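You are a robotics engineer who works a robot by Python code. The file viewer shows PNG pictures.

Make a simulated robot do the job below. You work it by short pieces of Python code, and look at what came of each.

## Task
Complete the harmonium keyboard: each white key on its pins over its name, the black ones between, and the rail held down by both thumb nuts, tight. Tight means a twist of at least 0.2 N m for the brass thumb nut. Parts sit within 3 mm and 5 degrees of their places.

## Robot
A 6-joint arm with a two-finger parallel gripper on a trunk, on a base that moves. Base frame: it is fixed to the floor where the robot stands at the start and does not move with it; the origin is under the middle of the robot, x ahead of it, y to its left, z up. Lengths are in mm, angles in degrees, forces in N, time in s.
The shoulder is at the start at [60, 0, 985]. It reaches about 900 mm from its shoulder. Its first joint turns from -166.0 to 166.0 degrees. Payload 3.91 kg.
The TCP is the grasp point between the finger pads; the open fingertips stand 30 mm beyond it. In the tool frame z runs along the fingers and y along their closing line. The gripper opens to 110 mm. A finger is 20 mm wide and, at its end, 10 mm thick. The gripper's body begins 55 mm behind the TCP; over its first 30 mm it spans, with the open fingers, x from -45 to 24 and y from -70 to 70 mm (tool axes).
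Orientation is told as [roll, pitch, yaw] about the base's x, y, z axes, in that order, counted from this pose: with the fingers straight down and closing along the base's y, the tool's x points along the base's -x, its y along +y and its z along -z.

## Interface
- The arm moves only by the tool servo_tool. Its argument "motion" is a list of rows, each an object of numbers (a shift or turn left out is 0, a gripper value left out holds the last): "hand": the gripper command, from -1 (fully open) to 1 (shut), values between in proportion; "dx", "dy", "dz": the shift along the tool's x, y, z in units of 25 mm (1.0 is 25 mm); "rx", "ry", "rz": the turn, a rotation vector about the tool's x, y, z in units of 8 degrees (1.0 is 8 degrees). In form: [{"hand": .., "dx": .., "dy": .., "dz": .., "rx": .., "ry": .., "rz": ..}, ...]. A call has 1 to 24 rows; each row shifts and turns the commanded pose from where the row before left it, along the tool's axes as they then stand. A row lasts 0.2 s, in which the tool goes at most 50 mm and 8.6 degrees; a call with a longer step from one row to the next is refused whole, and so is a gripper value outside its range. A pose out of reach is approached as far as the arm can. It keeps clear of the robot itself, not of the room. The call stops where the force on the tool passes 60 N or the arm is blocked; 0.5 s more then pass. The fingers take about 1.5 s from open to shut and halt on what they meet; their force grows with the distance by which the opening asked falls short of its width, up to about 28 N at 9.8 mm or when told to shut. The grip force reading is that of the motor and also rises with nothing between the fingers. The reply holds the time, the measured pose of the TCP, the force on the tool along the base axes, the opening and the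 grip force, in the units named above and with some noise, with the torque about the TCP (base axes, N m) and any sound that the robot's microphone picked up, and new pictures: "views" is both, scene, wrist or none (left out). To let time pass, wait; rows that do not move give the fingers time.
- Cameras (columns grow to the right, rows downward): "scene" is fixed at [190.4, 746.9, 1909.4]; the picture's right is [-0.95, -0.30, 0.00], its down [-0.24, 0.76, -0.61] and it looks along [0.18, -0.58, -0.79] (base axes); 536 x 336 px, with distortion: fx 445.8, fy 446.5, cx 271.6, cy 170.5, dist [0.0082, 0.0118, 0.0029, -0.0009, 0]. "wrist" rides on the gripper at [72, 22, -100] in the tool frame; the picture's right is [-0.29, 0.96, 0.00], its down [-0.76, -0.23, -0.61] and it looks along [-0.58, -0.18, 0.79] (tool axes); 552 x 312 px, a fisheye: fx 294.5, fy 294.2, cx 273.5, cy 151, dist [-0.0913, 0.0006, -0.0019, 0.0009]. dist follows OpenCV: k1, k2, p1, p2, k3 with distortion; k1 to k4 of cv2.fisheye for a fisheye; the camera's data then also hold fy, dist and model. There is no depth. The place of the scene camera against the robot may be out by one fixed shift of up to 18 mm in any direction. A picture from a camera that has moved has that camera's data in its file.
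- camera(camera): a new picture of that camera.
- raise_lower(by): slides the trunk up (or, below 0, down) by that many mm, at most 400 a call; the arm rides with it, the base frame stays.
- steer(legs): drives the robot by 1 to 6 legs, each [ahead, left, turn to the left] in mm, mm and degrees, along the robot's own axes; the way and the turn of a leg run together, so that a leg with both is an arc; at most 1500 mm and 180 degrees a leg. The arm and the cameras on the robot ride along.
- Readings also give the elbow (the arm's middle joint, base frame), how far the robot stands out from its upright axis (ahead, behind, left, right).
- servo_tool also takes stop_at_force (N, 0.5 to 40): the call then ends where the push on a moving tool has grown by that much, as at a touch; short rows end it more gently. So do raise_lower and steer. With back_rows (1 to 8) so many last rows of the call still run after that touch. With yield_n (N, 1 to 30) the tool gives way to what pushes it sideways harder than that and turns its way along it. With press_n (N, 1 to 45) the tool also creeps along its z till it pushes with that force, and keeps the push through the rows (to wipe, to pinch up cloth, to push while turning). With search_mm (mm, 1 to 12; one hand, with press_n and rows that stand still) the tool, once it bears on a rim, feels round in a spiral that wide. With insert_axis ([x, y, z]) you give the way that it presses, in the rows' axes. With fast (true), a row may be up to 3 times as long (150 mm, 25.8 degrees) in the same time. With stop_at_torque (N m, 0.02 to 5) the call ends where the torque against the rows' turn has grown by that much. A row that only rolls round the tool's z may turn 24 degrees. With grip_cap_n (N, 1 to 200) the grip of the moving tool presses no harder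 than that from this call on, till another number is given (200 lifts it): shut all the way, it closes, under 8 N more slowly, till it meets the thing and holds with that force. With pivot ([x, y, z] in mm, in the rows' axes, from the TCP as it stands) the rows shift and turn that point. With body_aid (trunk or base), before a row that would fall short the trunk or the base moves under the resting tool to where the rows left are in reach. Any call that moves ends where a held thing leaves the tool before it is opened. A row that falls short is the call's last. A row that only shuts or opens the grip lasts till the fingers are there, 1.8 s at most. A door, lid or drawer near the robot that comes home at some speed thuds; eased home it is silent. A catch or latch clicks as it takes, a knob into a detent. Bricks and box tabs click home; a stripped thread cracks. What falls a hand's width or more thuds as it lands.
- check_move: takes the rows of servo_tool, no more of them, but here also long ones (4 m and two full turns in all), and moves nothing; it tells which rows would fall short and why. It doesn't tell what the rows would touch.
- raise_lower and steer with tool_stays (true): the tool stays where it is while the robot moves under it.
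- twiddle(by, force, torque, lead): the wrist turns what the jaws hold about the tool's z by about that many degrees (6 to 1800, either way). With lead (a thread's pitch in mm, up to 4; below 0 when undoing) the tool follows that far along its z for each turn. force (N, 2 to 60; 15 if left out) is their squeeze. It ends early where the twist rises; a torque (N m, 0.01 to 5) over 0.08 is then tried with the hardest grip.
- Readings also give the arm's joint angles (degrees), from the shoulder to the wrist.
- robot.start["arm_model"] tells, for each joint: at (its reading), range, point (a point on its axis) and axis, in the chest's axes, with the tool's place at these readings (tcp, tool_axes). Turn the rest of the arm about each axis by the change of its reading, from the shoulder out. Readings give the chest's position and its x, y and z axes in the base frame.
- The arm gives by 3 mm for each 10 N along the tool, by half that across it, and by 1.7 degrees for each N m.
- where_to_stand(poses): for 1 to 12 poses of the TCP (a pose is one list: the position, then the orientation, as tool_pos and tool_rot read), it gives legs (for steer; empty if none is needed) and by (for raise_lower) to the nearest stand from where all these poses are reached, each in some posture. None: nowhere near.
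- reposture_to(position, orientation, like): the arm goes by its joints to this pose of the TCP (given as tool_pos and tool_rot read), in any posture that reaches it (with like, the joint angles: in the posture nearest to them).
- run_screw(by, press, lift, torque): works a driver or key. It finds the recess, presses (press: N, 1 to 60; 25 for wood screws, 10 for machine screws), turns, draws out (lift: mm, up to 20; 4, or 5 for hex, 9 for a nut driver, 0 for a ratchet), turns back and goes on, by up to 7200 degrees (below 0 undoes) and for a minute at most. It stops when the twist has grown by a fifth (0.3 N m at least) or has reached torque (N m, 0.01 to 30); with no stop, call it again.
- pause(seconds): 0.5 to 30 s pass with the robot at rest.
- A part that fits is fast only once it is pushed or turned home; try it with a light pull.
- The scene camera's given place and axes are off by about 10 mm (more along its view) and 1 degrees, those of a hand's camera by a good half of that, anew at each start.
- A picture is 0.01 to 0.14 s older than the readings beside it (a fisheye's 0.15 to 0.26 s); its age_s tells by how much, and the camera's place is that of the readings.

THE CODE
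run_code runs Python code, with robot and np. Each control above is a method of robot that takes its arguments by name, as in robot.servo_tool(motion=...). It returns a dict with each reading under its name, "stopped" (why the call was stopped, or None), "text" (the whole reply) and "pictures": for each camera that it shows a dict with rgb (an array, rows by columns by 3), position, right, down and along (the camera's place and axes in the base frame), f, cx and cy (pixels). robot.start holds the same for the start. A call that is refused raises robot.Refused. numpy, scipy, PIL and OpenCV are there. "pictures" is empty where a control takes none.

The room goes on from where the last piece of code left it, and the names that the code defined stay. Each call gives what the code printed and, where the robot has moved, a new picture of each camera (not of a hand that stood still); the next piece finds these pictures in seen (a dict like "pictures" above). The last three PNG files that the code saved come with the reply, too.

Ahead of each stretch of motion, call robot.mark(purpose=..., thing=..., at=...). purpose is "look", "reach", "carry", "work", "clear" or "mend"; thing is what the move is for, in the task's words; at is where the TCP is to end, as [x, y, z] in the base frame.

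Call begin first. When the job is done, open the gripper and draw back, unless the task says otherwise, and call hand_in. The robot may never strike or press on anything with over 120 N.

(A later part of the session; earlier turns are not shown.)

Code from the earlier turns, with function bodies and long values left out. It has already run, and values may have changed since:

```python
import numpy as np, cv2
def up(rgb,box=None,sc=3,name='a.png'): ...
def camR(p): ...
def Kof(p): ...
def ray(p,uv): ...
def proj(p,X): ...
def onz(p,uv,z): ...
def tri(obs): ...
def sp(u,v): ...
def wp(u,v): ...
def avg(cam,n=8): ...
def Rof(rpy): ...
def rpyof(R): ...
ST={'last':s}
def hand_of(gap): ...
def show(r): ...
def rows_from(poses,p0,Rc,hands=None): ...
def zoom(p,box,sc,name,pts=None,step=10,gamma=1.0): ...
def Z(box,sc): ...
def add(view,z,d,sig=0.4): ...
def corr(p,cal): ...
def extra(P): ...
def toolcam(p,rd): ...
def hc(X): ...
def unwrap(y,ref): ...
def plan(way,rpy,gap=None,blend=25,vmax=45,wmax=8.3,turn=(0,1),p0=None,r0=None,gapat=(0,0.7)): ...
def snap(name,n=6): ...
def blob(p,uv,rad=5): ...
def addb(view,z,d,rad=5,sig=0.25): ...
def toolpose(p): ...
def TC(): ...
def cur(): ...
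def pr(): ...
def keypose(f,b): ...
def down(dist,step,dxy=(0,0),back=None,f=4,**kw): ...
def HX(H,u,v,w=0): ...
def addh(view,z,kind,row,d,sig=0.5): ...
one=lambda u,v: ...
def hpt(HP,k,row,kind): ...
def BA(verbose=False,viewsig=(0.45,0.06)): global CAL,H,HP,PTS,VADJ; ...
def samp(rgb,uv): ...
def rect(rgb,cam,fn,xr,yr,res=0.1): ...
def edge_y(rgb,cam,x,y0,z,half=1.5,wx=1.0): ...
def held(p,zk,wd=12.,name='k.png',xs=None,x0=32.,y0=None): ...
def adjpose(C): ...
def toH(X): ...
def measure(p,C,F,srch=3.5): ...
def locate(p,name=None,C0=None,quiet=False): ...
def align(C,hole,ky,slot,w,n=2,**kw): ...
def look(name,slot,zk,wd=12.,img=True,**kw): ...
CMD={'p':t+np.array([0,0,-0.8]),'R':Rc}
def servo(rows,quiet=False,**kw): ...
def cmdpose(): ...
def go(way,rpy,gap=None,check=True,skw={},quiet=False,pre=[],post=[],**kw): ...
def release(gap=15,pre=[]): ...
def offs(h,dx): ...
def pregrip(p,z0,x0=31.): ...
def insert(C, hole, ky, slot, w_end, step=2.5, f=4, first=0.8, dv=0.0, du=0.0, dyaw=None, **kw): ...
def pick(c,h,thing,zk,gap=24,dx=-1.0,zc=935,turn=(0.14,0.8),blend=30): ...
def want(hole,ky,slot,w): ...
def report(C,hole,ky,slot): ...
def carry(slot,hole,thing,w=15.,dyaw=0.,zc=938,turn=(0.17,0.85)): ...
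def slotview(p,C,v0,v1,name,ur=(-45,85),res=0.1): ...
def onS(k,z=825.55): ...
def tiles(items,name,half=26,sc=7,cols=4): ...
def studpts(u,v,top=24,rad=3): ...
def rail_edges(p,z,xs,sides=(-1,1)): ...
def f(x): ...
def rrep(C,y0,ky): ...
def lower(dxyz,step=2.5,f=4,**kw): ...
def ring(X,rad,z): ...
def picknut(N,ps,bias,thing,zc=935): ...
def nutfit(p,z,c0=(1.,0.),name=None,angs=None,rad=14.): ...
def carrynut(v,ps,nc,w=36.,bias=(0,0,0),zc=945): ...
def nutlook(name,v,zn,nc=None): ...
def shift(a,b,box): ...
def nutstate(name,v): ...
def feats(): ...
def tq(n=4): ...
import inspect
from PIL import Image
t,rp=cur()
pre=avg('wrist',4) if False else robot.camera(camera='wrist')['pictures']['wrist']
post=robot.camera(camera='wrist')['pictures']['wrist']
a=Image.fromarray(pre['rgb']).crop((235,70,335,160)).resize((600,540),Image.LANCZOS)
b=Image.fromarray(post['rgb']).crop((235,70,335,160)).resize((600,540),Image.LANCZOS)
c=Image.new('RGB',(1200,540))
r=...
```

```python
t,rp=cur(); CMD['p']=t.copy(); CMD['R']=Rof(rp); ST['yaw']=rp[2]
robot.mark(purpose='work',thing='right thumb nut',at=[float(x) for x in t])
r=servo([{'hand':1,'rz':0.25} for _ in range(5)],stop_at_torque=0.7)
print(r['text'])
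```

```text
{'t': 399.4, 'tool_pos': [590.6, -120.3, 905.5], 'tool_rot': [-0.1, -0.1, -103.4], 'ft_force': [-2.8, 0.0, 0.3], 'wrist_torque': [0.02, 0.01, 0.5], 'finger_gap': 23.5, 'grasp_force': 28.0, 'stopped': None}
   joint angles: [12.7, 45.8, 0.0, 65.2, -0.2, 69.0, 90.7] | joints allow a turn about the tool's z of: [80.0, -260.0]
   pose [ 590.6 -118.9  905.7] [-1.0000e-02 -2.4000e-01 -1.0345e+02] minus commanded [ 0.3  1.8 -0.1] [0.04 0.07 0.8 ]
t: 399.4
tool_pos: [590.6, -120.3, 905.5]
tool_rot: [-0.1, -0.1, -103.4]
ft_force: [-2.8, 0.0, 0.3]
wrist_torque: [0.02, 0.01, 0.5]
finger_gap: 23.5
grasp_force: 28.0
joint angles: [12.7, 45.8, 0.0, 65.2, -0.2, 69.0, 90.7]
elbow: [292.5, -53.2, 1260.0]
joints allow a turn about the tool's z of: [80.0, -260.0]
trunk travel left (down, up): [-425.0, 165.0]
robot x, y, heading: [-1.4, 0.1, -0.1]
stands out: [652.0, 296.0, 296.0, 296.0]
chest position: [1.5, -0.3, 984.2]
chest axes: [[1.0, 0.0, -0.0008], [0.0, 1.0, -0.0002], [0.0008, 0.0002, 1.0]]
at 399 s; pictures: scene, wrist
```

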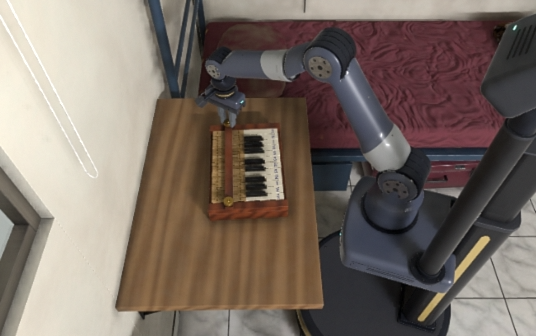

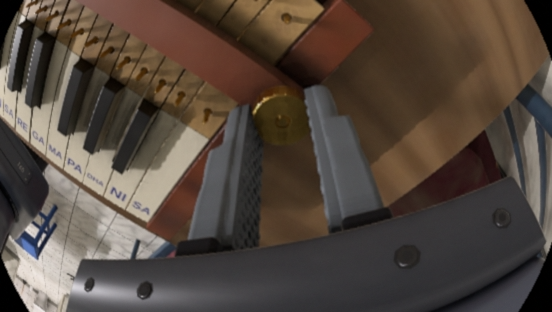

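```python
t,rp=cur(); ST['yaw']=float(rp[2])
print(CMD['p'],ST['yaw'])
robot.mark(purpose='clear',thing='right thumb nut',at=[470,-190,1040])
r=release(42)
print(r['text'] if isinstance(r,dict) else r)
```

```text
[ 590.31711921 -120.74547626  905.83625985] -103.44580098767425
{'t': 400.1, 'tool_pos': [591.0, -118.6, 905.9], 'tool_rot': [-0.2, -0.2, -104.3], 'ft_force': [0.3, -0.3, 0.7], 'wrist_torque': [0.0, -0.01, -0.01], 'finger_gap': 42.4, 'grasp_force': 0.1, 'stopped': None}
   mean force: [-0.62, -0.02, -0.28] | joint angles: [12.6, 45.9, 0.0, 65.1, -0.2, 69.1, 91.8] | joints allow a turn about the tool's z of: [80.0, -260.0]
   pose [ 589.8 -119.7  906.3] [-9.0000e-02 -2.5000e-01 -1.0445e+02] minus commanded [-0.6  1.   0.5] [ 0.06  0.14 -0.2 ]
t: 400.1
tool_pos: [591.0, -118.6, 905.9]
tool_rot: [-0.2, -0.2, -104.3]
ft_force: [0.3, -0.3, 0.7]
mean force: [-0.62, -0.02, -0.28]
wrist_torque: [0.0, -0.01, -0.01]
finger_gap: 42.4
grasp_force: 0.1
joint angles: [12.6, 45.9, 0.0, 65.1, -0.2, 69.1, 91.8]
elbow: [295.2, -51.5, 1258.5]
joints allow a turn about the tool's z of: [80.0, -260.0]
trunk travel left (down, up): [-425.0, 165.0]
robot x, y, heading: [-1.4, 0.1, -0.1]
stands out: [654.0, 296.0, 296.0, 296.0]
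chest position: [1.7, -0.4, 984.2]
chest axes: [[1.0, 0.0, -0.001], [0.0, 1.0, -0.0002], [0.001, 0.0002, 1.0]]
at 400 s; pictures: scene, wrist
```

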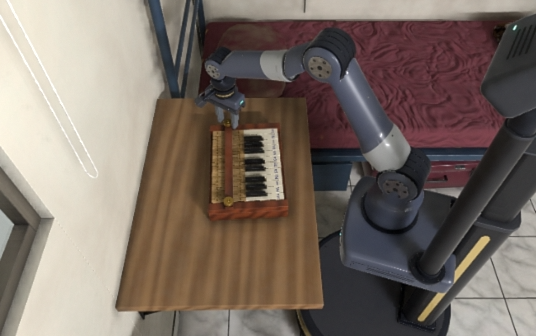

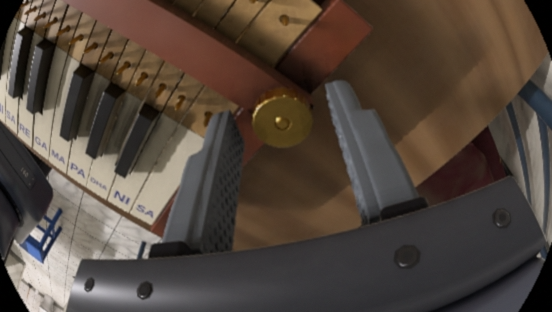

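```python
p=CMD['p'].copy()
robot.mark(purpose='clear',thing='right thumb nut',at=[530,-170,1040])
r=go([[p[0],p[1],965],[530,-170,1040]],[0,0,-104],110)
print(r['text'] if isinstance(r,dict) else r)
```

```text
{'t': 401.5, 'tool_pos': [529.4, -169.0, 1040.9], 'tool_rot': [0.0, -0.1, -104.0], 'ft_force': [0.3, -0.1, 0.3], 'wrist_torque': [-0.01, -0.02, 0.04], 'finger_gap': 109.7, 'grasp_force': 0.1, 'stopped': None}
   joint angles: [19.7, 31.9, 0.0, 63.9, -0.1, 84.2, 84.3] | joints allow a turn about the tool's z of: [80.0, -250.0]
   pose [ 529.6 -168.7 1040.7] [   0.14   -0.12 -103.97] minus commanded [-0.4  1.3  0.7] [-0.15 -0.11  0.03]
t: 401.5
tool_pos: [529.4, -169.0, 1040.9]
tool_rot: [0.0, -0.1, -104.0]
ft_force: [0.3, -0.1, 0.3]
wrist_torque: [-0.01, -0.02, 0.04]
finger_gap: 109.7
grasp_force: 0.1
joint angles: [19.7, 31.9, 0.0, 63.9, -0.1, 84.2, 84.3]
elbow: [218.8, -57.0, 1310.3]
joints allow a turn about the tool's z of: [80.0, -250.0]
trunk travel left (down, up): [-425.0, 165.0]
robot x, y, heading: [-1.4, 0.1, -0.1]
stands out: [600.0, 296.0, 296.0, 296.0]
chest position: [0.5, 0.4, 984.8]
chest axes: [[1.0, 0.0001, -0.0007], [-0.0001, 1.0, -0.0001], [0.0007, 0.0001, 1.0]]
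at 402 s; pictures: scene, wrist
```

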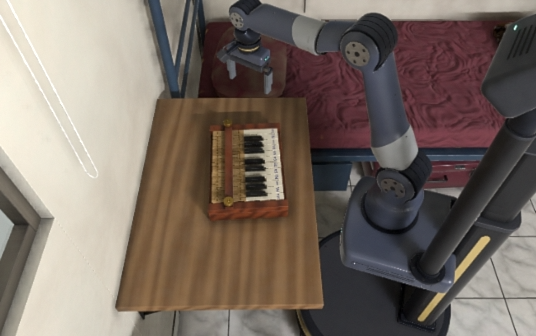

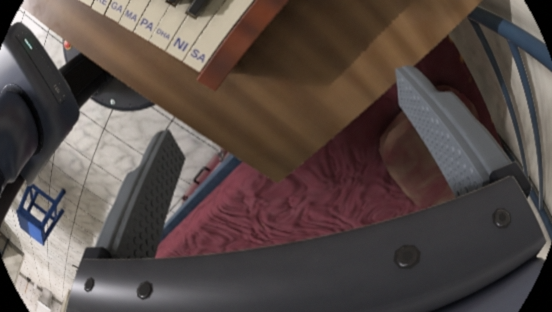

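```python
ims=[robot.camera(camera='scene')['pictures']['scene']['rgb'].astype(float) for _ in range(10)]
m=np.mean(ims,0).astype(np.uint8)
s=robot.start['pictures']['scene']['rgb']
box=(115,90,330,315)
A=Image.fromarray(s).crop(box).resize((645,675),Image.LANCZOS); B=Image.fromarray(m).crop(box).resize((645,675),Image.LANCZOS)
c=Image.new('RGB',(1290,675)); c.paste(A,(0,0)); c.paste(B,(645,0)); c.save('final_cmp.png')
Image.fromarray(m).crop((198,112,298,226)).resize((900,1026),Image.LANCZOS).save('final_zoom.png')
```

```text
at 402 s; pictures: final_cmp.png, final_zoom.png
```

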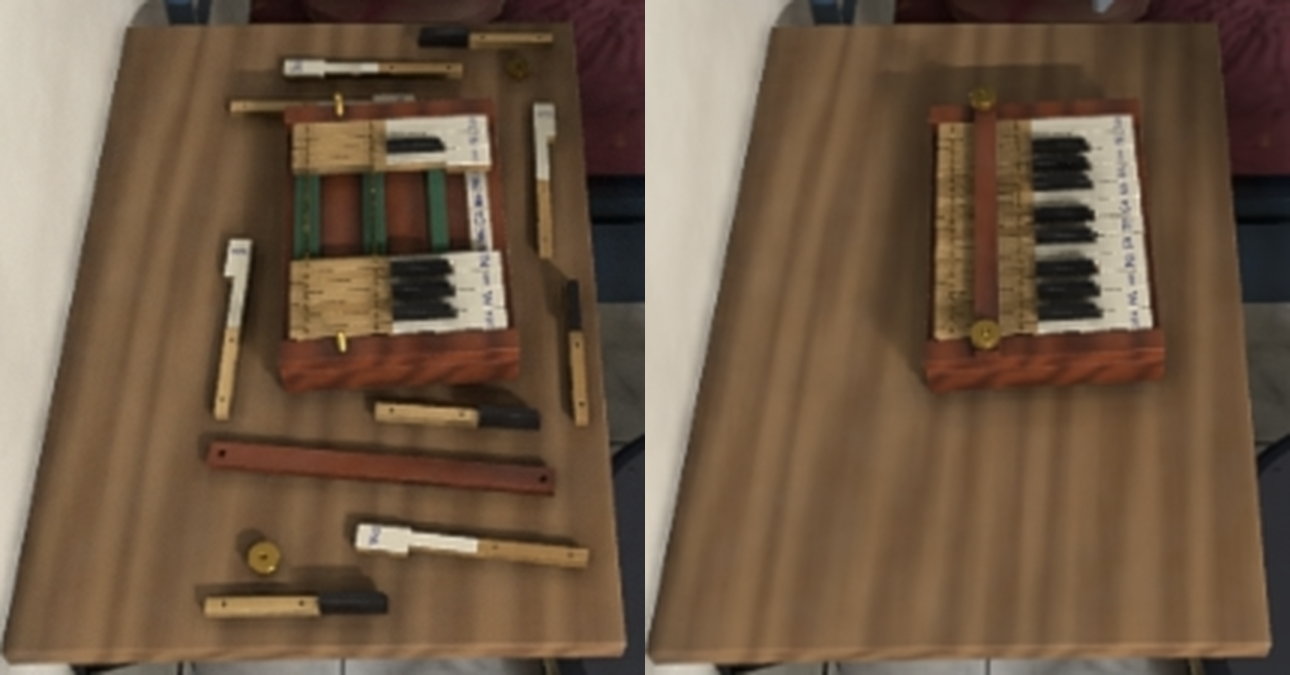

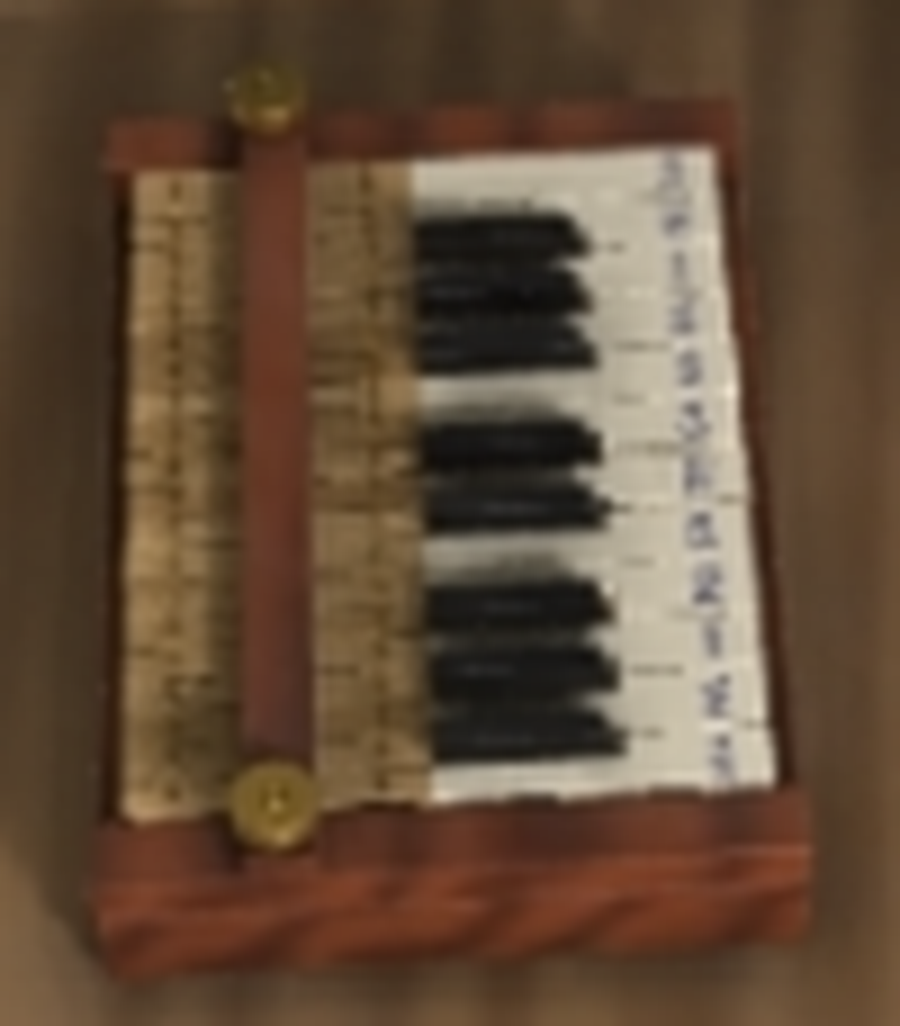

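Request:
hand_in()

```text
Handed in.
```

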